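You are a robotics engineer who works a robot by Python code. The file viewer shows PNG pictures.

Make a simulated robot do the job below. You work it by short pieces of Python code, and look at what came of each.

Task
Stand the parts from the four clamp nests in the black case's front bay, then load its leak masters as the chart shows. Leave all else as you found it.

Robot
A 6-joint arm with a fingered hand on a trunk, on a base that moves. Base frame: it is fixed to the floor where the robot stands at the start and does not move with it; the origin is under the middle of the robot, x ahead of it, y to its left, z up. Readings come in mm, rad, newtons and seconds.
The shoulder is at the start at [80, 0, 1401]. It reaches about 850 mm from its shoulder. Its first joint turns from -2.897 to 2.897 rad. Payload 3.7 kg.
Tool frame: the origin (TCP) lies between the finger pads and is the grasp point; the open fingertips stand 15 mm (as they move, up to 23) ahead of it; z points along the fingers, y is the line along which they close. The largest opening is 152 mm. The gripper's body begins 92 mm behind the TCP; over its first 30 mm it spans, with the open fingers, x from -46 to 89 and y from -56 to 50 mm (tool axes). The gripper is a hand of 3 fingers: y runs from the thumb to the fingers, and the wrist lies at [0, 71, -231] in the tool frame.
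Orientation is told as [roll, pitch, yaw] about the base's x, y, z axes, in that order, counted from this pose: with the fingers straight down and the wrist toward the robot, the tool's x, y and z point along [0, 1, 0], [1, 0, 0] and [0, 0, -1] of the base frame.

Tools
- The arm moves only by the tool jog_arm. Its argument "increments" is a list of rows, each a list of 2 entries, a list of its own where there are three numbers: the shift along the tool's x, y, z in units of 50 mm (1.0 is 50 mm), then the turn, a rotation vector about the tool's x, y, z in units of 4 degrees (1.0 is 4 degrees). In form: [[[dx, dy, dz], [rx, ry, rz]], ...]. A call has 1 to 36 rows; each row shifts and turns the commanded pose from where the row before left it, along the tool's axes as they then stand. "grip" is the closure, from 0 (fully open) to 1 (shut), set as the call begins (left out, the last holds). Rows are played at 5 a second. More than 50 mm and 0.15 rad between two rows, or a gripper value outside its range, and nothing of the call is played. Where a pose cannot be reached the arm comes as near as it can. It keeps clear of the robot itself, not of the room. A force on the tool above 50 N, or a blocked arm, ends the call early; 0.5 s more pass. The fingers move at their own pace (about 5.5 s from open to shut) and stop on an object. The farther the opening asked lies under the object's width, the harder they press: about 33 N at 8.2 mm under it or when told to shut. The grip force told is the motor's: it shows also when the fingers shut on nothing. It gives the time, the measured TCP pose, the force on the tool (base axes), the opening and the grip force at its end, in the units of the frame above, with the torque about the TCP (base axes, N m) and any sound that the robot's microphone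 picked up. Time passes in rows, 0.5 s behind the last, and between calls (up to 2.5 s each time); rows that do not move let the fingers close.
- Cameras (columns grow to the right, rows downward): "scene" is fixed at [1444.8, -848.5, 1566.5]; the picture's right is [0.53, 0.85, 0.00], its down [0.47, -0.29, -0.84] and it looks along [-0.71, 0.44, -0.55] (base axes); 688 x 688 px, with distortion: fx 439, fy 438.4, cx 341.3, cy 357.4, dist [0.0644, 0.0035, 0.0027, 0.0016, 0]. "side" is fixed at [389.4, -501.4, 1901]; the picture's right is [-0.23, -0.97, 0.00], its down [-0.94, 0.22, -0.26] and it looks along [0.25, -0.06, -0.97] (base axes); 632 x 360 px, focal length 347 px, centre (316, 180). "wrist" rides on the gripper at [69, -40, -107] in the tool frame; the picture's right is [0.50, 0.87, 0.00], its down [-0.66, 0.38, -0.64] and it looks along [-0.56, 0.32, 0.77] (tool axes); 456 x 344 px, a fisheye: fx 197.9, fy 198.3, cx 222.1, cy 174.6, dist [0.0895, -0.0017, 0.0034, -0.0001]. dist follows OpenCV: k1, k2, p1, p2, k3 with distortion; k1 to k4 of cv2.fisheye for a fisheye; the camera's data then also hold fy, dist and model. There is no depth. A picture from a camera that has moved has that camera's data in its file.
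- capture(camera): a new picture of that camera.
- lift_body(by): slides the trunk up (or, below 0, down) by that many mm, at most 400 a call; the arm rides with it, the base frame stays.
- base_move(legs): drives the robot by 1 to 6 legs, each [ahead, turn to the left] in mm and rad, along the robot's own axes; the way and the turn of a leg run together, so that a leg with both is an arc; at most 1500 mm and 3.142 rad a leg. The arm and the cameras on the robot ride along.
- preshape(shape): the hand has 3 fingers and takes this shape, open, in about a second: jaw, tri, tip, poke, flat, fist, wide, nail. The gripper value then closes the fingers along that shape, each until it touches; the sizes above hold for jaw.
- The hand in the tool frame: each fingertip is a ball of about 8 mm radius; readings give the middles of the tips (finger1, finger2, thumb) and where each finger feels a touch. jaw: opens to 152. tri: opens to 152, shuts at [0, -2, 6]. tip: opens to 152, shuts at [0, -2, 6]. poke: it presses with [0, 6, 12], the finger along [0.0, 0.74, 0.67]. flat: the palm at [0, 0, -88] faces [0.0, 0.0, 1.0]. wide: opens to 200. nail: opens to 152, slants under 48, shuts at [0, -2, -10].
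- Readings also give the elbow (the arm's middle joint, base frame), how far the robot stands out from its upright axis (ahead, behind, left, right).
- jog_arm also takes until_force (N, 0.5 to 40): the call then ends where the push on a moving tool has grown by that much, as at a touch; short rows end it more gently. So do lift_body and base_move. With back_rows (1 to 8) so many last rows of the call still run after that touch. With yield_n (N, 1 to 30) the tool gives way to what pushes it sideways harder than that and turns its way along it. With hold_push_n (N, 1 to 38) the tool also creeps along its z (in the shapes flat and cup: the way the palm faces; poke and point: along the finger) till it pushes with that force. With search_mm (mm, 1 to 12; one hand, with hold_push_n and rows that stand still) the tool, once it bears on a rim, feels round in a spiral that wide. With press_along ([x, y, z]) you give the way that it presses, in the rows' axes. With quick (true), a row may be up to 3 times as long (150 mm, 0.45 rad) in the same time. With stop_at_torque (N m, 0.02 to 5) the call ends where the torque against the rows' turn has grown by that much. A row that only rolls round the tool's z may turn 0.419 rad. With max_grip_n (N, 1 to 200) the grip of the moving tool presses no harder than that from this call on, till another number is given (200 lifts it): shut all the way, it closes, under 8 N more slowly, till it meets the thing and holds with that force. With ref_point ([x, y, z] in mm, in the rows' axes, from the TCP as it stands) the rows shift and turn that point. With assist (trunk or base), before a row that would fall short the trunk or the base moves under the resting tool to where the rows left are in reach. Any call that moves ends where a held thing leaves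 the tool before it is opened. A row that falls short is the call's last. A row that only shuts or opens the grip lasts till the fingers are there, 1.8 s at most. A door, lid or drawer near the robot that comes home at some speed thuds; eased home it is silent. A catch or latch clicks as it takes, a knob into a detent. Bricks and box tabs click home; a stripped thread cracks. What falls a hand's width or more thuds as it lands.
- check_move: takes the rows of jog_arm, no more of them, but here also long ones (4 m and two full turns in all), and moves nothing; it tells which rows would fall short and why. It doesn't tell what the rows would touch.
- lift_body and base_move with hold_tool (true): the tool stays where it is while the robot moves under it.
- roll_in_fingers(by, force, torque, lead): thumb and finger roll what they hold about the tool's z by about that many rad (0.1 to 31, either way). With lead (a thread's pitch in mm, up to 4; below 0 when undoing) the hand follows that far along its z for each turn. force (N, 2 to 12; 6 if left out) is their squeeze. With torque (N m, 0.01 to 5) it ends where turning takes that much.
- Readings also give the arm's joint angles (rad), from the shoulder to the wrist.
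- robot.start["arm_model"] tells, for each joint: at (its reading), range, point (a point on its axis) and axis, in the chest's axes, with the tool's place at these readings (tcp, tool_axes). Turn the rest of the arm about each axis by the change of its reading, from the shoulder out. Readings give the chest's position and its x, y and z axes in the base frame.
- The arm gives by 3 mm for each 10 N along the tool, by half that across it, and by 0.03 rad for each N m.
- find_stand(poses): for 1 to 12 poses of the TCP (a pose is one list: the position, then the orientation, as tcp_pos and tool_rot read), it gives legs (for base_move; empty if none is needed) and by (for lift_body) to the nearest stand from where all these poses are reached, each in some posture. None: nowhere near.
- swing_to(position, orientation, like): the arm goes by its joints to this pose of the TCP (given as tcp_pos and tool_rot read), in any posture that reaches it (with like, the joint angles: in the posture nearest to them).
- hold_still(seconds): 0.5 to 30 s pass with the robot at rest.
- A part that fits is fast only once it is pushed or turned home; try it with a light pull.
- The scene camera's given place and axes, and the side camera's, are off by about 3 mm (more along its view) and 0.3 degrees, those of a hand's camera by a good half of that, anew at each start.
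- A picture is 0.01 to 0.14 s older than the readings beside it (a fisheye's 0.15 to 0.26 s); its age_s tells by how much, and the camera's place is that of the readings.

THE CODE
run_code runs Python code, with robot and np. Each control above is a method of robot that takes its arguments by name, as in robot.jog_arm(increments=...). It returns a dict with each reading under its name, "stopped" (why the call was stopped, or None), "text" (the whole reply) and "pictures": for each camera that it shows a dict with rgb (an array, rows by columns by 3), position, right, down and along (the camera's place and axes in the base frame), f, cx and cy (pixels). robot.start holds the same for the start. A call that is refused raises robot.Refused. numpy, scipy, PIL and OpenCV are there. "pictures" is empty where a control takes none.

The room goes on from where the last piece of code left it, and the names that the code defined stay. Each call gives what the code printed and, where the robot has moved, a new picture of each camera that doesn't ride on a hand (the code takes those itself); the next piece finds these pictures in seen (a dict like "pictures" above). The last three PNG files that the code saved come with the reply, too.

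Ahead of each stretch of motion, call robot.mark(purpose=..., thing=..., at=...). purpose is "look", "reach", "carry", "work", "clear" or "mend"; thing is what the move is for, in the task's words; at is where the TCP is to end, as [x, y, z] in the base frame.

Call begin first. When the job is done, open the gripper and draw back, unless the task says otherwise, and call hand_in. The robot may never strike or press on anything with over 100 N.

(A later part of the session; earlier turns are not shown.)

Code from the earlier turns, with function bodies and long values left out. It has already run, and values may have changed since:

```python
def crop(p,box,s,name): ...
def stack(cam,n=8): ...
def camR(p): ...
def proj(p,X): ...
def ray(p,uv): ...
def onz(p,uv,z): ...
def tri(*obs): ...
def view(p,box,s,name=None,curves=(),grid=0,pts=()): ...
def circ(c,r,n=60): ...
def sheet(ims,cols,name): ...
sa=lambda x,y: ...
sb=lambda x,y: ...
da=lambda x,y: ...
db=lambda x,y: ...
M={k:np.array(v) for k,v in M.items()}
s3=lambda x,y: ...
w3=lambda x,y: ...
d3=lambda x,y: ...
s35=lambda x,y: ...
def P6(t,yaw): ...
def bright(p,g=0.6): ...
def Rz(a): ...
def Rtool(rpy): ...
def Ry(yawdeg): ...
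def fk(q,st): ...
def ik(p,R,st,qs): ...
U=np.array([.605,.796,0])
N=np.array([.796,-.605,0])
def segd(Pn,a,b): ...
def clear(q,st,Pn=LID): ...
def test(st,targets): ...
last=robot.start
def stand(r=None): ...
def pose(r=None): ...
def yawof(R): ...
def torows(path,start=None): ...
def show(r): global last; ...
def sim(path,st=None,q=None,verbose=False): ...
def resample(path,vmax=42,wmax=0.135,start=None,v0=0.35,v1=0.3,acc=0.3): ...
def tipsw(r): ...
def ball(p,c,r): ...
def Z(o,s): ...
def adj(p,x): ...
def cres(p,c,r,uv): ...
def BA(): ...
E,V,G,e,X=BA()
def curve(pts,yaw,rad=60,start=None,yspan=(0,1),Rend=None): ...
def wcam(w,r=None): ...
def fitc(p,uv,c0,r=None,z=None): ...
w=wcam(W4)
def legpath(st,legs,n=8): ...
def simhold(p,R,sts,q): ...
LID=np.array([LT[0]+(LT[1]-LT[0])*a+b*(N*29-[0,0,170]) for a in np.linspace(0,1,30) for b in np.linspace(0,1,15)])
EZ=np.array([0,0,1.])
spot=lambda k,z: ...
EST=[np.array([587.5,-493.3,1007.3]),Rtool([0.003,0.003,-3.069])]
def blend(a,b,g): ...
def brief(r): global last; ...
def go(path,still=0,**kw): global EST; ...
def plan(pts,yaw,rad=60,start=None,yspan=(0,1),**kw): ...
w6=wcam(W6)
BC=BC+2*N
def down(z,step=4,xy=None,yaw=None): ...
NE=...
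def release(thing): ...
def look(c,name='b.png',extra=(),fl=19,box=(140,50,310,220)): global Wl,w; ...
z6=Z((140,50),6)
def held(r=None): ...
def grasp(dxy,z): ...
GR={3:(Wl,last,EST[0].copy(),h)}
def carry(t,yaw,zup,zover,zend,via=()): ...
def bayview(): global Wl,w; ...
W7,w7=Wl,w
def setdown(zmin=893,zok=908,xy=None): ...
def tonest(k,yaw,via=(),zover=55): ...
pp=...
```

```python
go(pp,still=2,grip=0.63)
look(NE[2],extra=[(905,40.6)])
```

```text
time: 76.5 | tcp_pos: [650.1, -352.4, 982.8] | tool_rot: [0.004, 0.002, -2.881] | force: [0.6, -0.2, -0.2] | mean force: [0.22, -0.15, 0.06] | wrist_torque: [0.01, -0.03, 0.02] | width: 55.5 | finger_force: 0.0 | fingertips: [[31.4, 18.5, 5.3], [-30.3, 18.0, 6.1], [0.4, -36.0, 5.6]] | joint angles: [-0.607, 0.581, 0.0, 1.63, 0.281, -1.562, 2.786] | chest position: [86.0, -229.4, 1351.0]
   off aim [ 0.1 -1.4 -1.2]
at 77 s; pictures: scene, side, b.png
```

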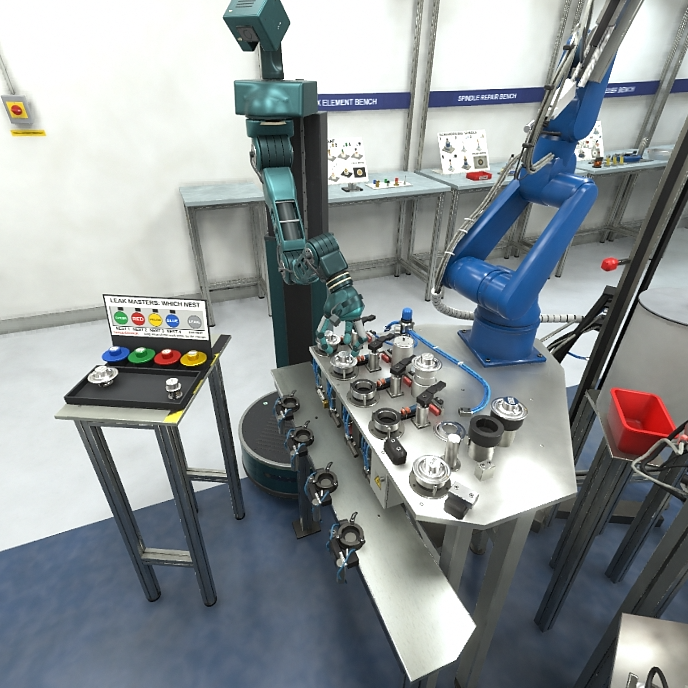

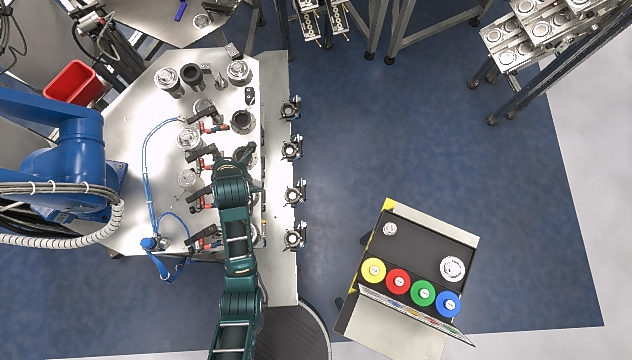

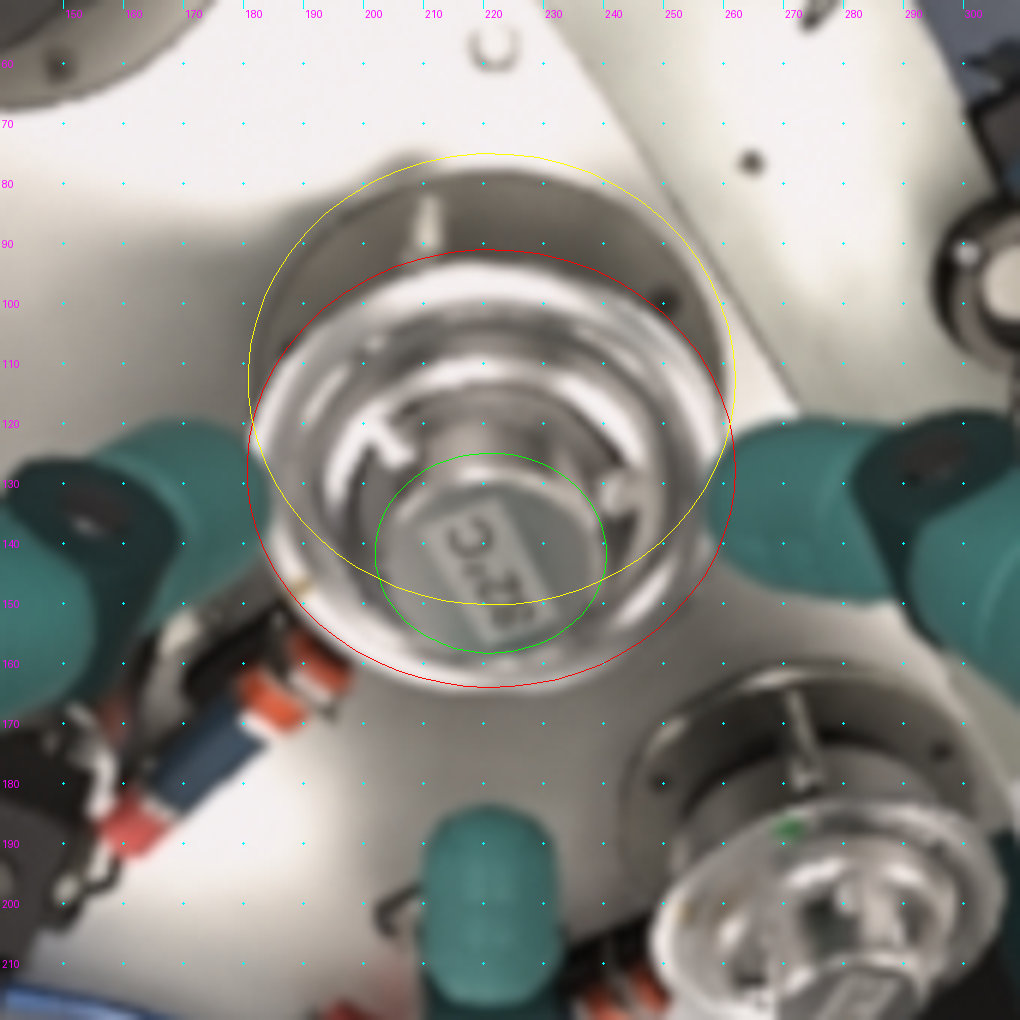

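```python
c=fitc(w,z6([(262,325),(330,228),(410,182),(495,170),(590,192),(665,250),(718,350)]),NE[2],z=905,r=40.4);print(c)
d=c[0][:2]-pose()[0][:2];print(d)
assert np.linalg.norm(d)<5
h=grasp(d,957.2)
look(NE[2],extra=[(905,40.6)]);GR[2]=(Wl,last,EST[0].copy(),h)
for y in (150,155):
    pp=carry(spot(2,0),y,1020,985,914);sim(pp);sim([(spot(2,900),Ry(y))])
```

```text
(array([ 648.82, -349.84,  905.  ]), 40.4, np.float64(0.44))
[-1.28  2.56]
time: 77.7 | tcp_pos: [648.9, -349.3, 956.8] | tool_rot: [0.002, 0.004, -2.881] | force: [0.5, 0.9, -0.3] | wrist_torque: [0.01, 0.0, 0.0] | width: 47.1 | finger_force: 0.0 | fingertips: [[27.8, 16.2, 6.0], [-27.2, 16.2, 6.3], [0.4, -31.2, 5.9]] | joint angles: [-0.614, 0.538, 0.0, 1.602, 0.279, -1.489, 2.772] | chest position: [86.1, -229.3, 1351.0]
   off aim [ 0.145 -0.37  -0.4  ]
time: 79.2 | tcp_pos: [648.4, -347.7, 958.2] | tool_rot: [0.0, 0.003, -2.883] | force: [-0.3, 0.2, 2.8] | mean force: [-0.29, 0.02, 0.89] | wrist_torque: [0.08, 0.1, 0.01] | width: 27.4 | finger_force: 5.4 | fingertips: [[18.7, 10.3, 5.4], [-18.4, 10.4, 5.7], [0.4, -20.5, 6.0]] | touch: [[13.7, 8.2, 7.5], [-17.1, 9.6, 14.4], [-0.3, -14.1, 6.0]] | joint angles: [-0.614, 0.539, 0.0, 1.602, 0.279, -1.494, 2.772] | chest position: [84.7, -229.3, 1350.8]
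   off aim [-0.406  1.36   1.14 ]
held centre (tool) [ 0.123  0.501 21.003] base [ 647.947 -347.947  958.198]
n 20 err 0.0 {'up': 67, 'fore': 29, 'fl': 121, 'palm': 127, 'cam': 218} qmin [-0.61  0.55  0.    0.7   0.28 -1.75  2.32] qmax [ 0.44  0.91  0.    1.8   0.49 -1.09  2.8 ]
n 1 err 0.0 {'up': 94, 'fore': 37, 'fl': 113, 'palm': 137, 'cam': 218} qmin [ 0.44  0.93  0.    0.62  0.51 -1.03  2.28] qmax [ 0.44  0.93  0.    0.62  0.51 -1.03  2.28]
n 20 err 0.0 {'up': 66, 'fore': 29, 'fl': 121, 'palm': 127, 'cam': 221} qmin [-0.61  0.55  0.    0.63  0.28 -1.75  2.21] qmax [ 0.45  0.94  0.    1.8   0.54 -1.11  2.8 ]
n 1 err 0.0 {'up': 101, 'fore': 44, 'fl': 114, 'palm': 137, 'cam': 223} qmin [ 0.45  0.96  0.    0.54  0.56 -1.05  2.16] qmax [ 0.45  0.96  0.    0.54  0.56 -1.05  2.16]
at 79 s; pictures: scene, side, b.png
```

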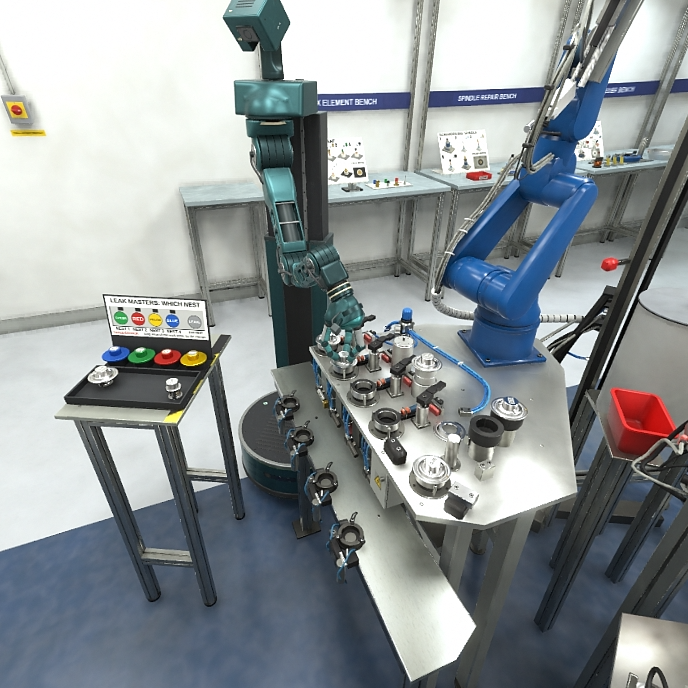

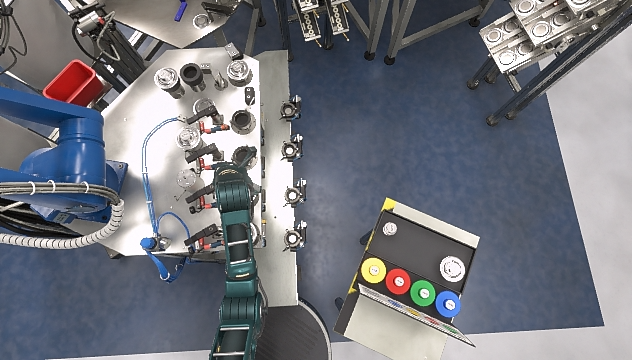

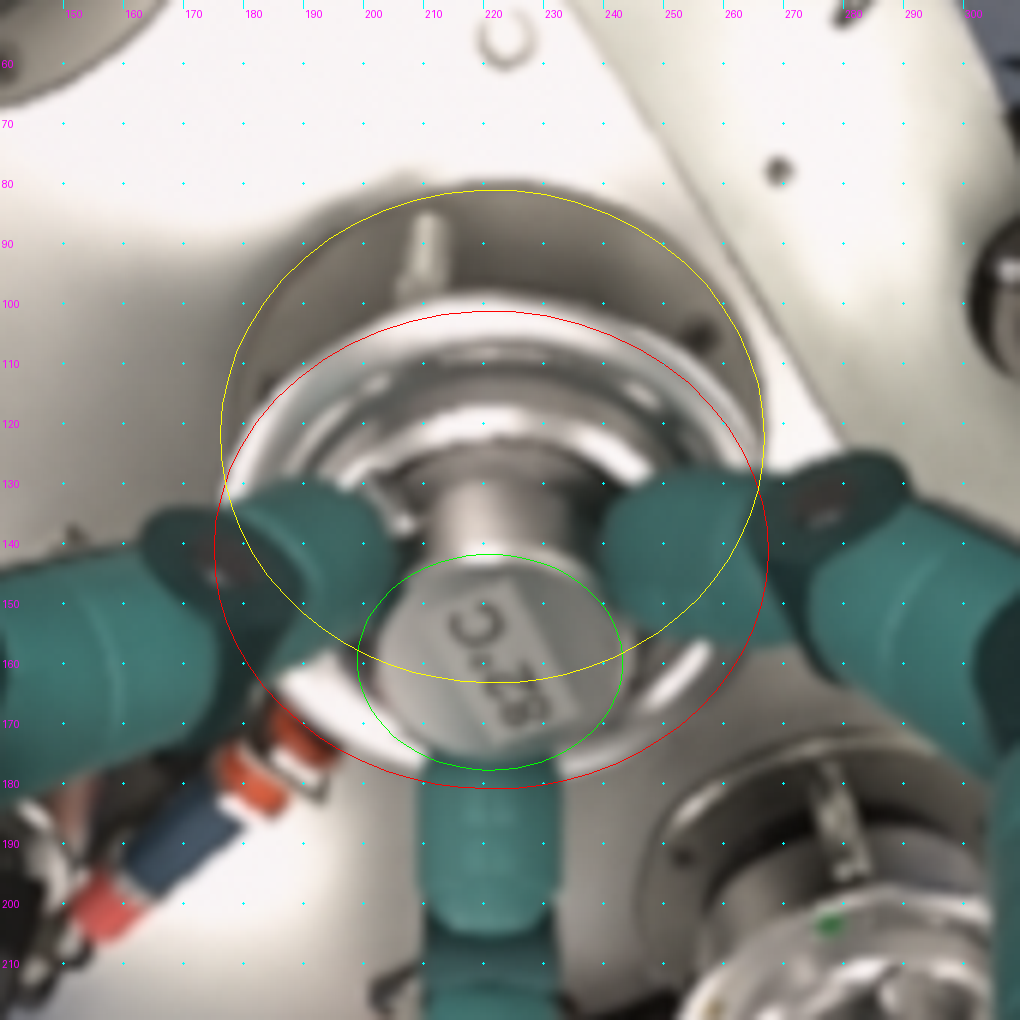

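```python
NE[2][:2]=[648.4,-348.9]
robot.mark(purpose='carry',thing='part from clamp nest 2 to the front bay',at=spot(2,904).tolist())
go([(EST[0]+0.8*EZ,EST[1])],still=1);held()
if last['finger_force']>12:
    pp=carry(spot(2,0),152,1020,985,916);go(pp,still=1);bayview()
```

```text
time: 80.1 | tcp_pos: [647.9, -349.9, 957.0] | tool_rot: [0.001, 0.003, -2.883] | force: [0.6, -0.6, -0.1] | wrist_torque: [-0.01, 0.0, 0.0] | width: 26.4 | finger_force: 11.9 | fingertips: [[18.7, 10.3, 5.4], [-17.2, 11.2, 5.2], [-0.1, -20.0, 5.6]] | touch: [[14.5, 8.6, 6.1], [-12.4, 6.8, 6.2], [-0.5, -13.7, 4.7]] | joint angles: [-0.613, 0.539, 0.0, 1.604, 0.279, -1.494, 2.77] | chest position: [85.9, -230.0, 1350.6]
   off aim [-0.764 -1.316 -1.259]
held centre (tool) [ 0.496  0.613 20.621] base [ 647.435 -350.536  956.999]
at 80 s; pictures: scene, side
```

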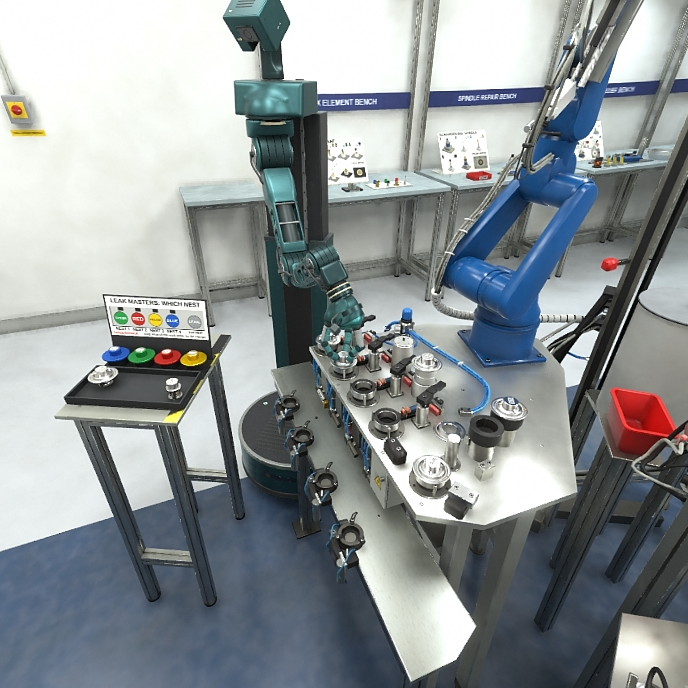

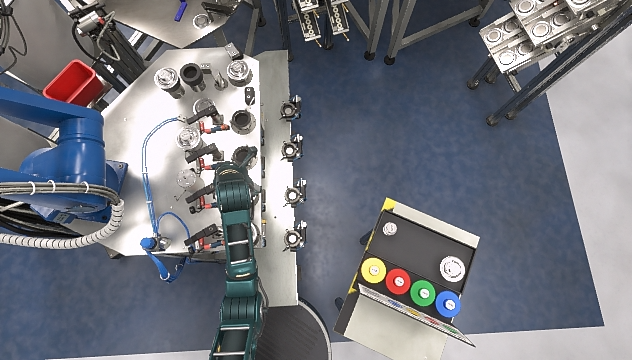

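```python
NE[2][:2]=[648.2,-349.4]
pp=carry(spot(2,0),152,1020,985,916);go(pp,still=1);bayview()
```

```text
time: 84.8 | tcp_pos: [386.4, -845.4, 915.5] | tool_rot: [0.003, 0.002, 2.654] | force: [-0.4, -0.5, -0.7] | wrist_torque: [0.03, 0.0, -0.01] | width: 26.7 | finger_force: 20.1 | fingertips: [[17.8, 9.6, 5.1], [-16.0, 9.4, 6.3], [0.0, -19.0, 4.9]] | touch: [[12.7, 6.7, 4.8], [-10.7, 6.8, 5.8], [0.2, -13.9, 5.0]] | joint angles: [0.443, 0.918, 0.0, 0.689, 0.51, -1.112, 2.278] | chest position: [85.8, -230.1, 1350.6]
   off aim [ 0.589 -0.879 -0.5  ]
u,n -21.335799999999946 19.993817999999937
at 85 s; pictures: scene, side, a.png
```

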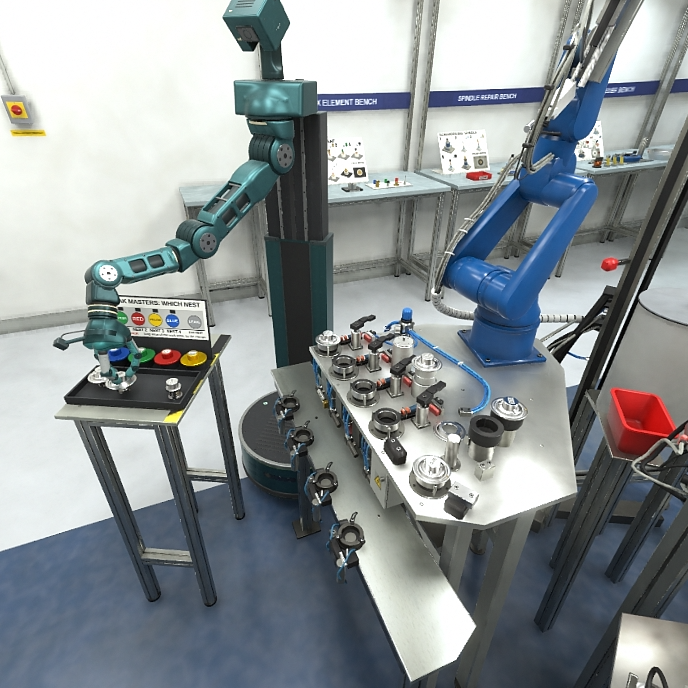

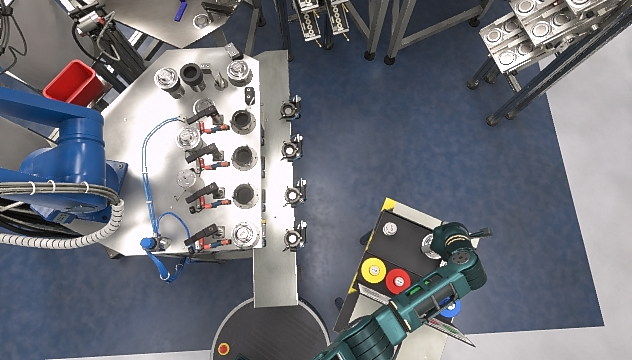

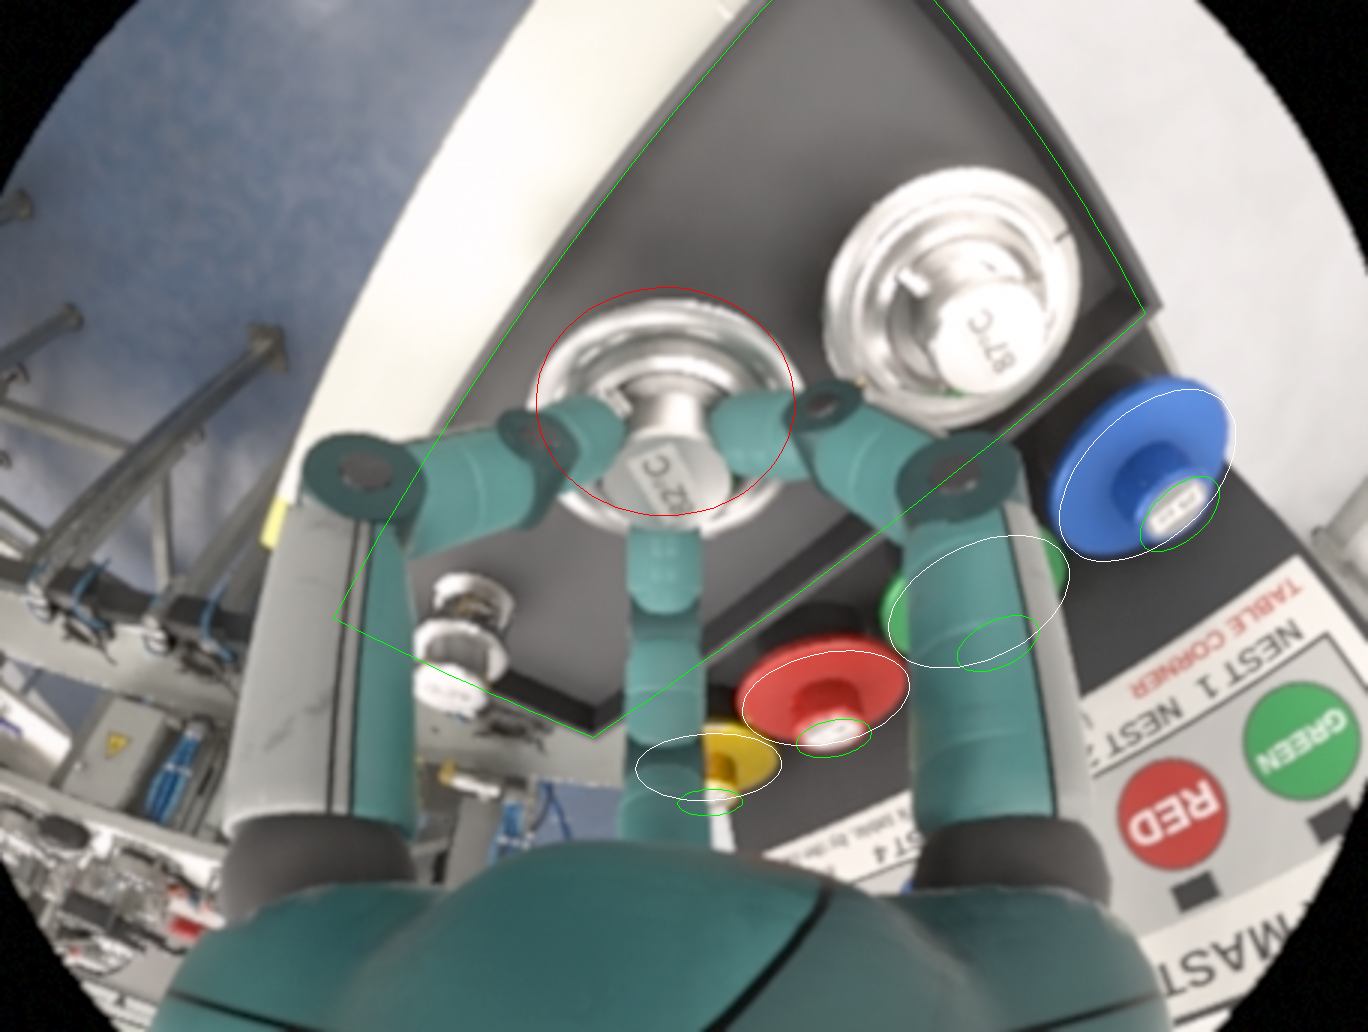

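```python
W8,w8=Wl,w
NE[1][:2]=[534,-331]
if setdown():
    release('part from clamp nest 2')
    pp=tonest(1,195,via=[[530,-640,1000]],zover=45)
```

```text
time: 86.4 | tcp_pos: [387.0, -846.9, 902.9] | tool_rot: [0.003, 0.002, 2.654] | force: [0.2, -0.3, 0.2] | wrist_torque: [0.0, -0.01, 0.02] | width: 26.7 | finger_force: 20.0 | fingertips: [[17.8, 9.6, 5.1], [-16.0, 9.4, 6.3], [0.0, -19.0, 4.9]] | touch: [[12.7, 7.5, 4.9], [-11.7, 7.9, 6.3], [-0.2, -13.7, 5.2]] | joint angles: [0.442, 0.934, 0.0, 0.609, 0.527, -1.054, 2.241] | chest position: [85.9, -230.2, 1350.6] | stopped in row 6: the force on the tool changed by as much as was asked; the commanded pose now lies on the row's line, as far along as the tool got
down ok True
time: 87.7 | tcp_pos: [386.9, -846.7, 902.9] | tool_rot: [0.003, 0.002, 2.654] | force: [-0.3, -0.2, 0.2] | mean force: [-0.08, 0.14, 0.17] | wrist_torque: [0.03, 0.01, 0.01] | width: 50.4 | finger_force: 0.0 | fingertips: [[28.2, 16.0, 6.2], [-27.9, 15.9, 5.4], [0.5, -32.1, 5.0]] | joint angles: [0.442, 0.934, 0.0, 0.609, 0.527, -1.054, 2.241] | chest position: [85.9, -230.1, 1350.6]
   off aim [-0.1  0.2  0. ]
n 17 err 0.0 {'up': 64, 'fore': 34, 'fl': 128, 'palm': 143, 'cam': 226} qmin [-0.61  0.3   0.    0.7   0.29 -1.86  2.29] qmax [ 0.44  0.92  0.    2.15  0.51 -1.13  2.85]
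at 88 s; pictures: scene, side
```

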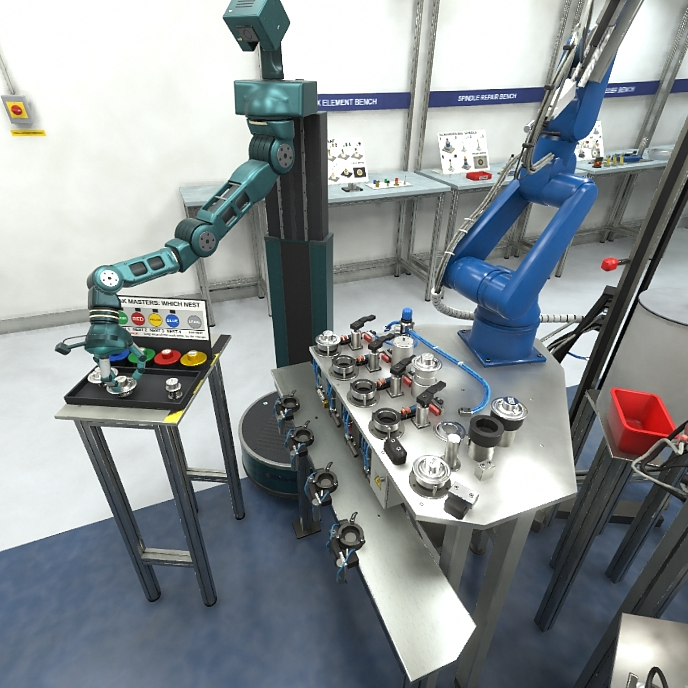

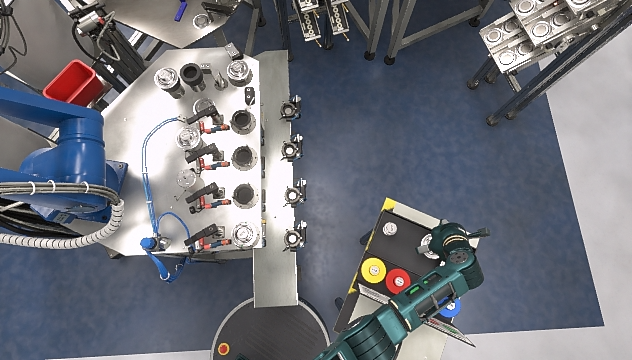

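```python
go(pp,still=2,grip=0.63)
look(NE[1],extra=[(905,40.6)])
```

```text
time: 91.7 | tcp_pos: [533.2, -328.5, 983.1] | tool_rot: [0.0, -0.002, -2.881] | force: [0.0, 0.3, -0.6] | mean force: [0.55, -0.02, -0.24] | wrist_torque: [0.02, -0.03, 0.01] | width: 57.8 | finger_force: 0.1 | fingertips: [[30.3, 18.2, 5.7], [-30.5, 18.6, 6.7], [0.2, -36.7, 5.4]] | joint angles: [-0.613, 0.295, 0.0, 2.152, 0.284, -1.791, 2.855] | chest position: [86.0, -230.0, 1350.6]
   off aim [-0.8  2.5 -0.9]
at 92 s; pictures: scene, side, b.png
```

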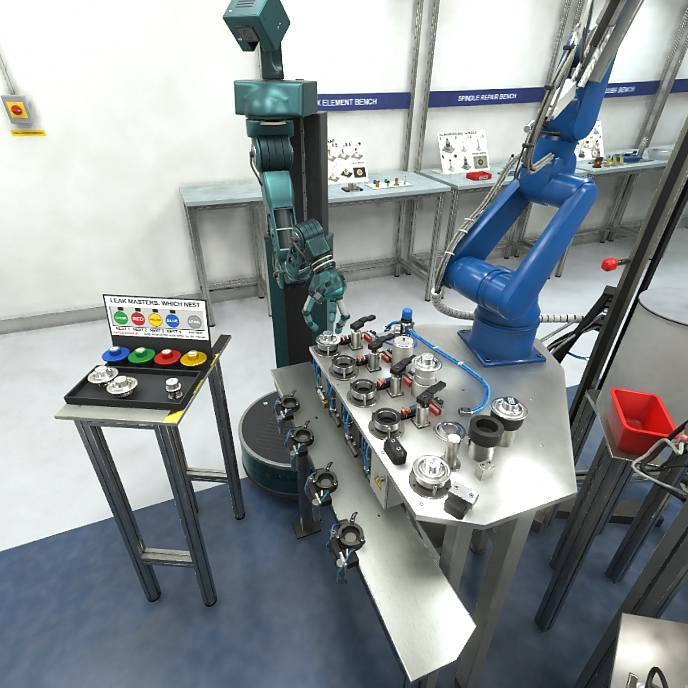

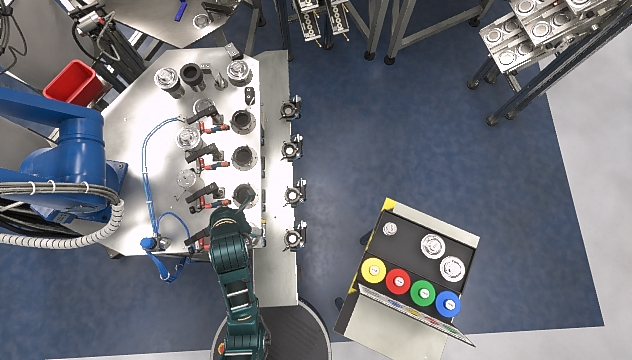

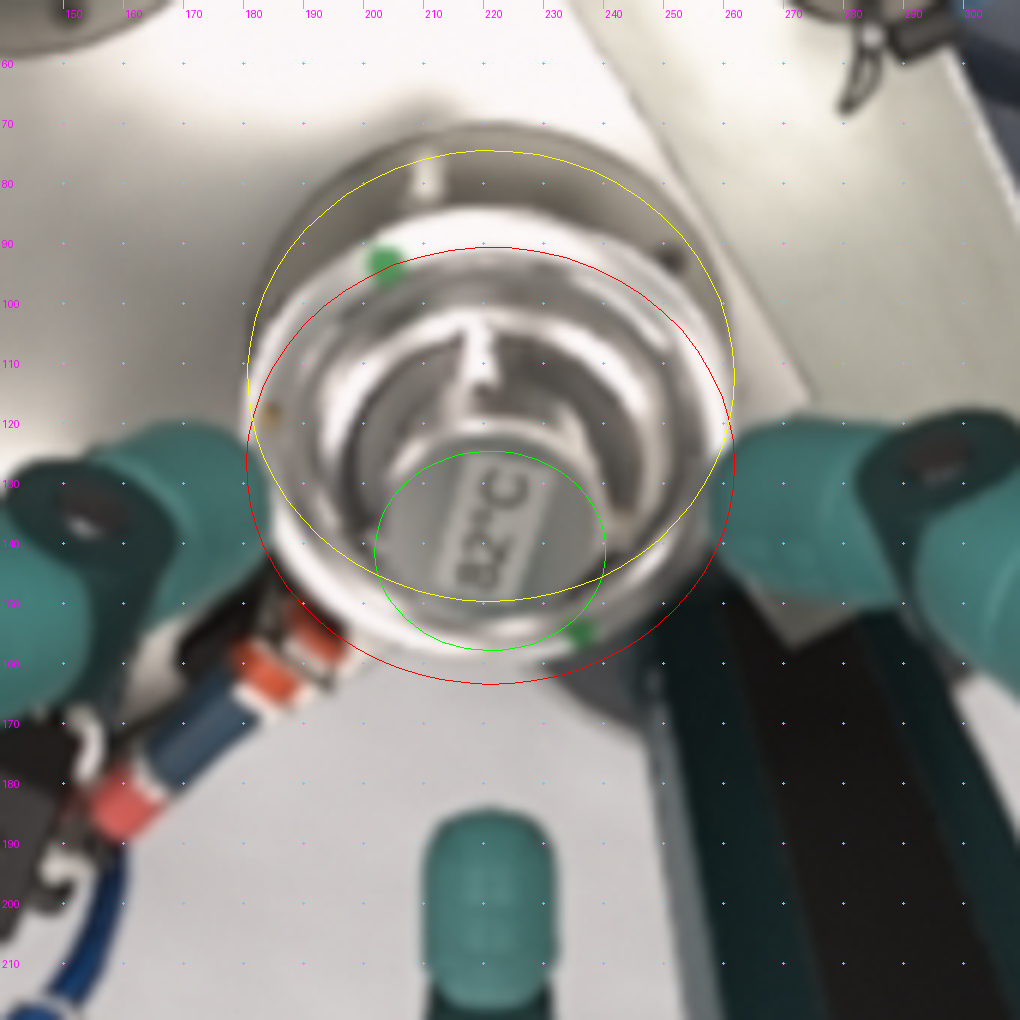

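```python
c=fitc(w,z6([(255,300),(300,205),(400,135),(495,121),(590,140),(670,203),(722,310)]),NE[1],z=905,r=40.4);print(c)
d=c[0][:2]-pose()[0][:2];print(d)
assert np.linalg.norm(d)<7
h=grasp(d*0.9,958.2)
look(NE[1],extra=[(905,40.6)]);GR[1]=(Wl,last,EST[0].copy(),h)
for y in (205,215,222):
    pp=carry(spot(1,0),y,1012,975,916,via=[[510,-620,1000]]);sim(pp);sim([(spot(1,902),Ry(y))])
```

```text
(array([ 536.81, -331.23,  905.  ]), 40.4, np.float64(0.59))
[ 3.61 -2.73]
time: 92.9 | tcp_pos: [536.9, -331.8, 959.3] | tool_rot: [-0.002, -0.002, -2.88] | force: [-0.7, 0.0, -0.2] | wrist_torque: [-0.03, -0.01, 0.02] | width: 46.5 | finger_force: 0.0 | fingertips: [[26.5, 16.4, 6.7], [-27.8, 15.9, 5.8], [0.3, -31.2, 5.9]] | joint angles: [-0.604, 0.264, 0.0, 2.089, 0.286, -1.702, 2.822] | chest position: [86.0, -229.9, 1350.6]
   off aim [-0.069  0.782  1.1  ]
time: 94.5 | tcp_pos: [537.0, -331.7, 958.8] | tool_rot: [0.0, -0.002, -2.88] | force: [-0.4, 0.5, 0.2] | mean force: [0.2, -0.08, 0.25] | wrist_torque: [0.01, 0.01, -0.04] | width: 23.7 | finger_force: 13.8 | fingertips: [[18.0, 9.7, 6.1], [-18.7, 10.9, 6.2], [-0.8, -17.1, 5.8]] | touch: [[12.1, 7.8, 6.0], [-14.2, 7.6, 5.7], [0.1, -12.3, 5.5]] | joint angles: [-0.604, 0.262, 0.0, 2.089, 0.286, -1.7, 2.822] | chest position: [86.0, -229.9, 1350.6]
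   off aim [0.055 0.608 0.215]
held centre (tool) [-0.597  2.751 19.853] base [ 534.188 -331.835  958.806]
n 17 err 0.0 {'up': 64, 'fore': 28, 'fl': 113, 'palm': 103, 'cam': 215} qmin [-0.6   0.27  0.    0.85  0.29 -1.9   1.59] qmax [ 0.41  0.84  0.    2.15  0.74 -1.71  2.85]
n 1 err 0.0 {'up': 80, 'fore': 24, 'fl': 108, 'palm': 100, 'cam': 212} qmin [ 0.41  0.85  0.    0.79  0.7  -1.67  1.56] qmax [ 0.41  0.85  0.    0.79  0.7  -1.67  1.56]
n 17 err 0.0 {'up': 64, 'fore': 35, 'fl': 117, 'palm': 103, 'cam': 213} qmin [-0.6   0.27  0.    0.71  0.29 -1.96  1.41] qmax [ 0.41  0.91  0.    2.15  0.77 -1.72  2.85]
n 1 err 0.0 {'up': 90, 'fore': 38, 'fl': 114, 'palm': 100, 'cam': 211} qmin [ 0.41  0.92  0.    0.63  0.68 -1.71  1.37] qmax [ 0.41  0.92  0.    0.63  0.68 -1.71  1.37]
n 17 err 0.5 {'up': 64, 'fore': 37, 'fl': 118, 'palm': 103, 'cam': 211} qmin [-0.6   0.27  0.    0.58  0.29 -2.01  1.28] qmax [ 0.4   0.97  0.    2.15  0.78 -1.72  2.85]
n 1 err 0.0 {'up': 106, 'fore': 53, 'fl': 116, 'palm': 100, 'cam': 208} qmin [ 0.4   1.    0.    0.46  0.65 -1.71  1.22] qmax [ 0.4   1.    0.    0.46  0.65 -1.71  1.22]
at 95 s; pictures: scene, side, b.png
```

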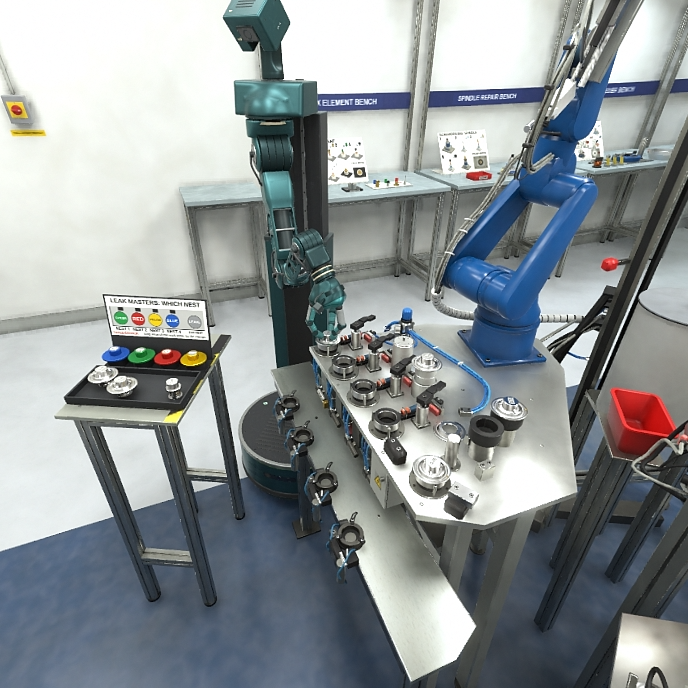

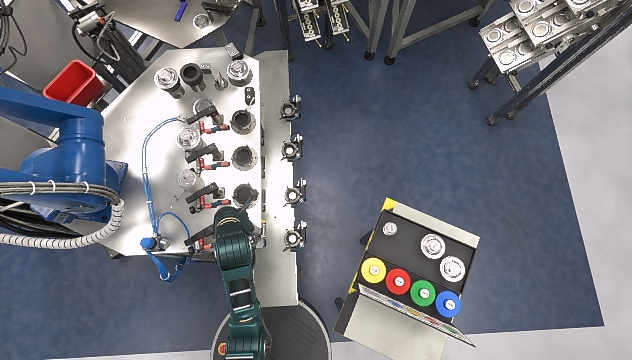

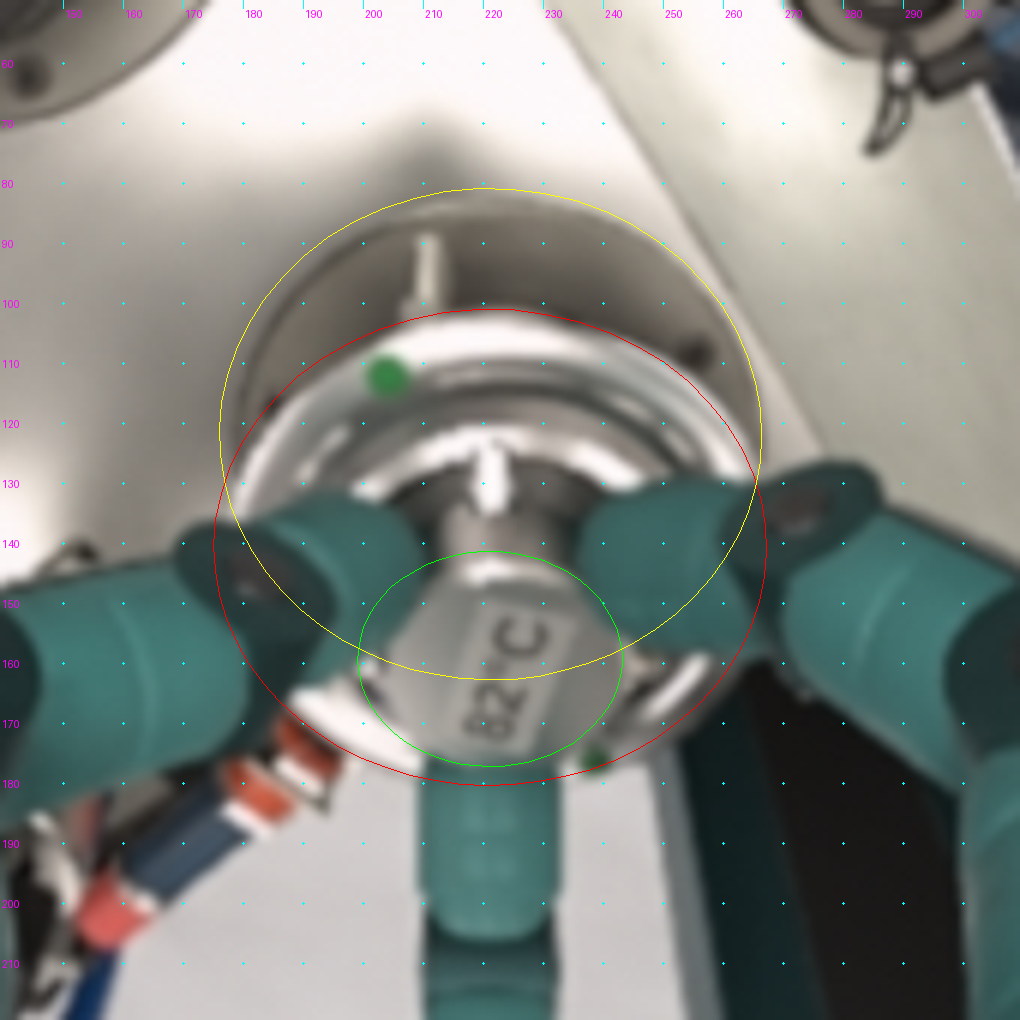

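```python
NE[1][:2]=[535,-330.8]
robot.mark(purpose='carry',thing='part from clamp nest 1 to the front bay',at=spot(1,904).tolist())
t=spot(1,0)-Ry(215)@np.array([-1,2,0])
pp=carry(t,215,1012,975,917,via=[[510,-620,995]]);sim(pp);go(pp,still=1);bayview()
```

```text
n 17 err 0.0 {'up': 64, 'fore': 33, 'fl': 119, 'palm': 104, 'cam': 215} qmin [-0.6   0.27  0.    0.7   0.29 -1.95  1.42] qmax [ 0.4   0.91  0.    2.15  0.77 -1.72  2.85]
time: 98.6 | tcp_pos: [398.0, -764.5, 916.8] | tool_rot: [0.002, 0.003, -2.53] | force: [-0.1, -0.2, -0.8] | wrist_torque: [0.0, -0.03, 0.02] | width: 24.1 | finger_force: 19.9 | fingertips: [[17.0, 9.5, 4.7], [-17.6, 10.5, 6.6], [-0.2, -17.1, 5.0]] | touch: [[13.4, 7.5, 4.7], [-13.9, 8.3, 6.2], [0.3, -11.3, 4.8]] | joint angles: [0.41, 0.922, 0.0, 0.688, 0.689, -1.758, 1.403] | chest position: [85.8, -230.2, 1350.6]
   off aim [-3.94  -1.405 -0.2  ]
u,n 50.07860000000005 -19.71708200000003
at 99 s; pictures: scene, side, a.png
```

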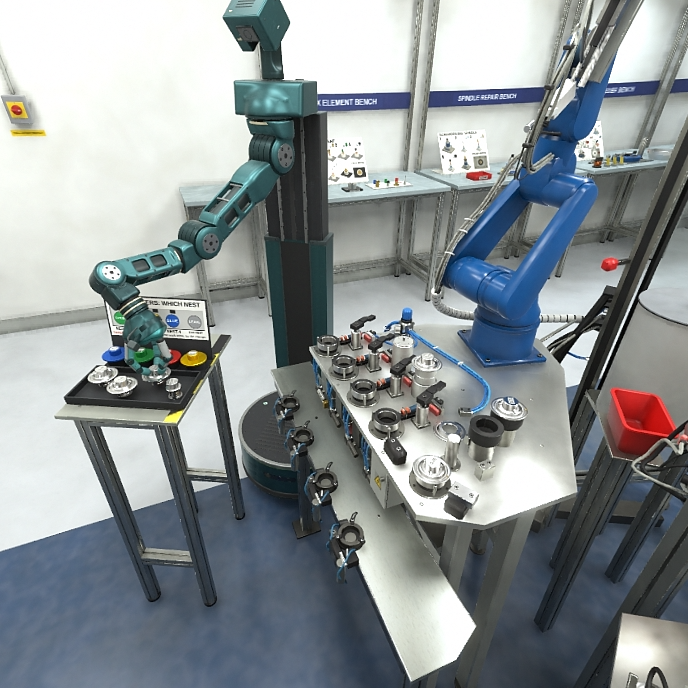

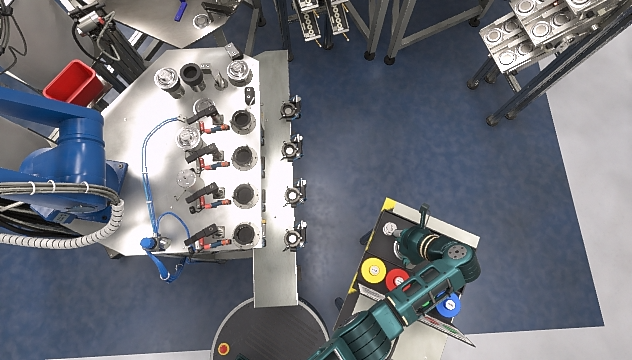

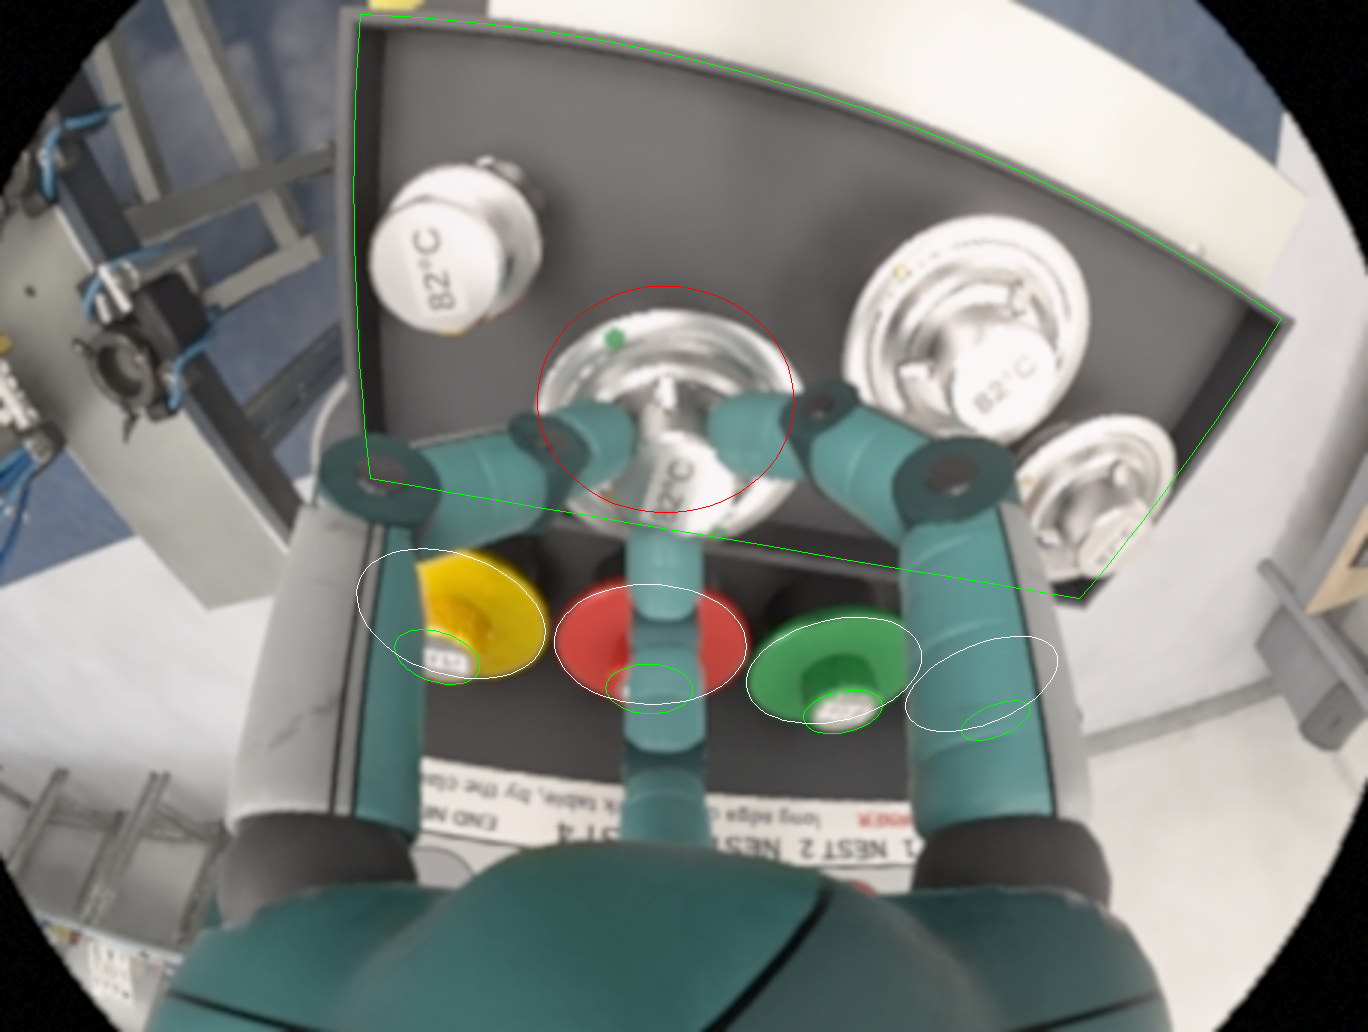

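```python
W9,w9=Wl,w
KN=[np.array([np.cos(a),np.sin(a),0]) for a in np.radians([30,150,270])]
def clear(q,st,Pn=None):
    Pn=LID;p,R,pts=fk(q,st); T=lambda v:p+R@np.array(v,float)
    return dict(up=segd(Pn,pts[1],pts[3])-60,fore=segd(Pn,pts[4],pts[5])-55,fl=segd(Pn,pts[5],T([0,0,-135]))-48,palm=segd(Pn,T([0,0,-120]),T([0,0,-92]))-56,cam=segd(Pn,T([69,-40,-107]),T([85,-49,-125]))-25,kn=min(segd(Pn,T(k*70-42*EZ),T(k*42-92*EZ))-13 for k in KN))
print('green',*tri((w9,w3(843,712)),(w7,w3(886,673)),(V['D'],da(508,650))))
print('red',*tri((w8,w3(833,736)),(w7,w3(790,772)),(w6,w3(829,749)),(V['D'],da(356,579))))
print('blue',*tri((w8,w3(1178,511)),(w6,w3(1118,724)),(V['D'],da(660,719))))
print('yellow',*tri((w9,w3(443,661)),(w7,w3(729,835)),(V['D'],da(206,512))))
if setdown(zok=910):
    release('part from clamp nest 1')
    t=X['yellow'];p=EST[0]
    pp=plan([p+65*EZ,t+68*EZ,t+27*EZ],143,rad=[(40,50),(50,35)],yspan=(.14,.7));sim(pp);sim([(t,Ry(143))])
```

```text
green [ 269.986 -778.292  905.146] [array([-0.06, -0.77]), array([0.84, 0.61]), array([ 0.06, -0.12])]
red [ 315.503 -720.524  905.29 ] [array([0.19, 0.07]), array([0.29, 0.15]), array([-0.74, -0.32]), array([ 0.3 , -0.09])]
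blue [ 225.712 -837.335  904.214] [array([ 0.49, -0.23]), array([-1.14,  0.2 ]), array([ 0.42, -0.24])]
yellow [ 358.688 -661.43   905.91 ] [array([-1.18, -0.83]), array([-0.06,  0.14]), array([0.4 , 0.43])]
time: 100.1 | tcp_pos: [400.6, -762.0, 904.3] | tool_rot: [0.002, 0.001, -2.53] | force: [0.1, 0.0, 0.3] | wrist_torque: [0.0, -0.01, 0.0] | width: 24.1 | finger_force: 19.8 | fingertips: [[17.0, 9.5, 4.7], [-17.7, 11.1, 4.6], [-0.2, -17.1, 5.0]] | touch: [[12.9, 7.6, 4.8], [-14.0, 8.1, 4.8], [0.2, -11.9, 5.2]] | joint angles: [0.405, 0.92, 0.0, 0.646, 0.686, -1.719, 1.381] | chest position: [85.9, -230.1, 1350.6] | stopped in row 5: the force on the tool changed by as much as was asked; the commanded pose now lies on the row's line, as far along as the tool got
down ok True
time: 101.5 | tcp_pos: [400.5, -761.9, 904.2] | tool_rot: [0.002, 0.003, -2.53] | force: [0.4, 1.0, 0.5] | mean force: [0.41, 0.08, 0.09] | wrist_torque: [0.0, 0.0, 0.0] | width: 48.2 | finger_force: 0.1 | fingertips: [[27.9, 15.6, 5.6], [-28.1, 16.1, 6.2], [-0.5, -31.8, 5.7]] | joint angles: [0.405, 0.918, 0.0, 0.646, 0.686, -1.721, 1.379] | chest position: [85.9, -230.1, 1350.6]
   off aim [-0.1  0.1 -0.1]
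n 13 err 0.0 {'up': 78, 'fore': 34, 'fl': 30, 'palm': 14, 'cam': 87, 'kn': 15} qmin [ 0.32  0.31  0.    0.76  0.3  -1.82  1.44] qmax [ 0.41  0.9   0.    1.93  0.72 -1.57  2.79]
n 1 err 0.0 {'up': 167, 'fore': 27, 'fl': 14, 'palm': 9, 'cam': 83, 'kn': 11} qmin [ 0.32  0.27  0.    1.84  0.3  -1.48  2.74] qmax [ 0.32  0.27  0.    1.84  0.3  -1.48  2.74]
at 101 s; pictures: scene, side
```

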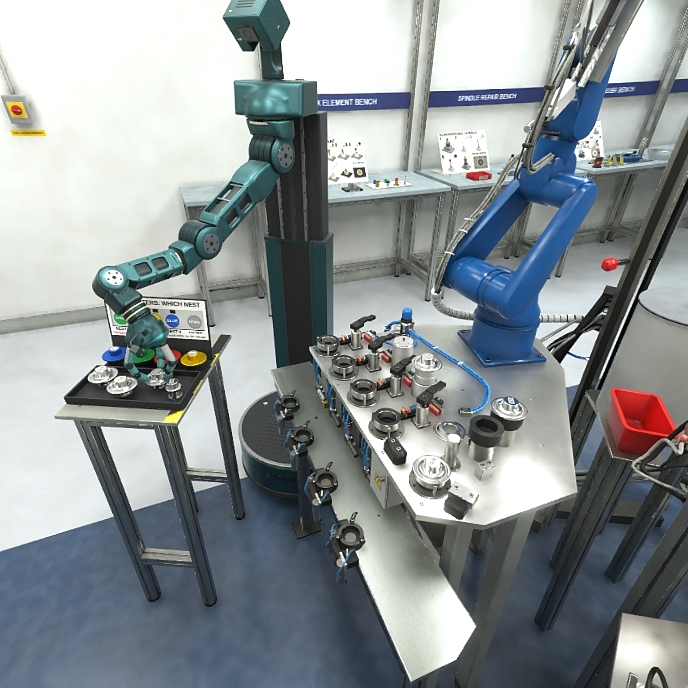

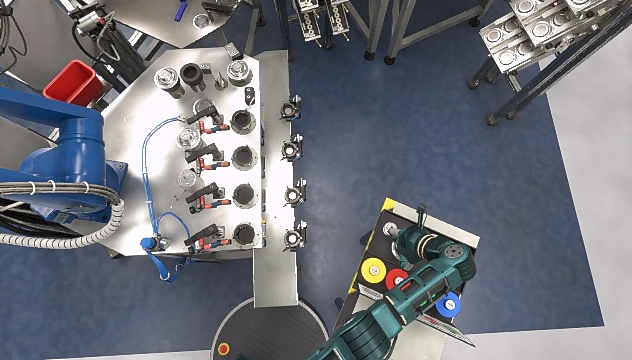

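```python
MM={'yellow':np.array([359,-661.2,905.5]),'red':np.array([315.3,-720.3,905.5]),'green':np.array([270.3,-778.5,905.5]),'blue':np.array([225.8,-837,905.5])}
t=MM['yellow']+2*N;p=EST[0]
robot.mark(purpose='reach',thing='yellow leak master',at=MM['yellow'].tolist())
pp=plan([p+65*EZ,t+68*EZ,t+30*EZ],143,rad=[(40,50),(50,35)],yspan=(.14,.7),vmax=28)
go(pp,still=2)
look(t,fl=17)
view(bright(w,.7),(0,0,456,344),3,'a.png')
s=robot.capture(camera='scene')['pictures']['scene'];d_=robot.capture(camera='side')['pictures']['side'];sheet([view(s,(130,230,270,390),5),view(d_,(300,200,440,360),5)],2,'c.png')
```

```text
time: 104.7 | tcp_pos: [361.3, -665.5, 936.4] | tool_rot: [0.001, -0.006, 2.497] | force: [0.6, 0.0, 0.1] | mean force: [-0.34, 0.46, -0.29] | wrist_torque: [-0.01, -0.03, -0.01] | width: 48.5 | finger_force: 0.0 | fingertips: [[27.9, 15.6, 5.6], [-28.1, 16.1, 6.2], [0.0, -32.8, 6.0]] | joint angles: [0.321, 0.326, 0.0, 1.887, 0.293, -1.574, 2.766] | chest position: [85.9, -229.9, 1350.6]
   off aim [ 0.708 -3.09   0.9  ]
at 105 s; pictures: scene, side, b.png, a.png, c.png
```

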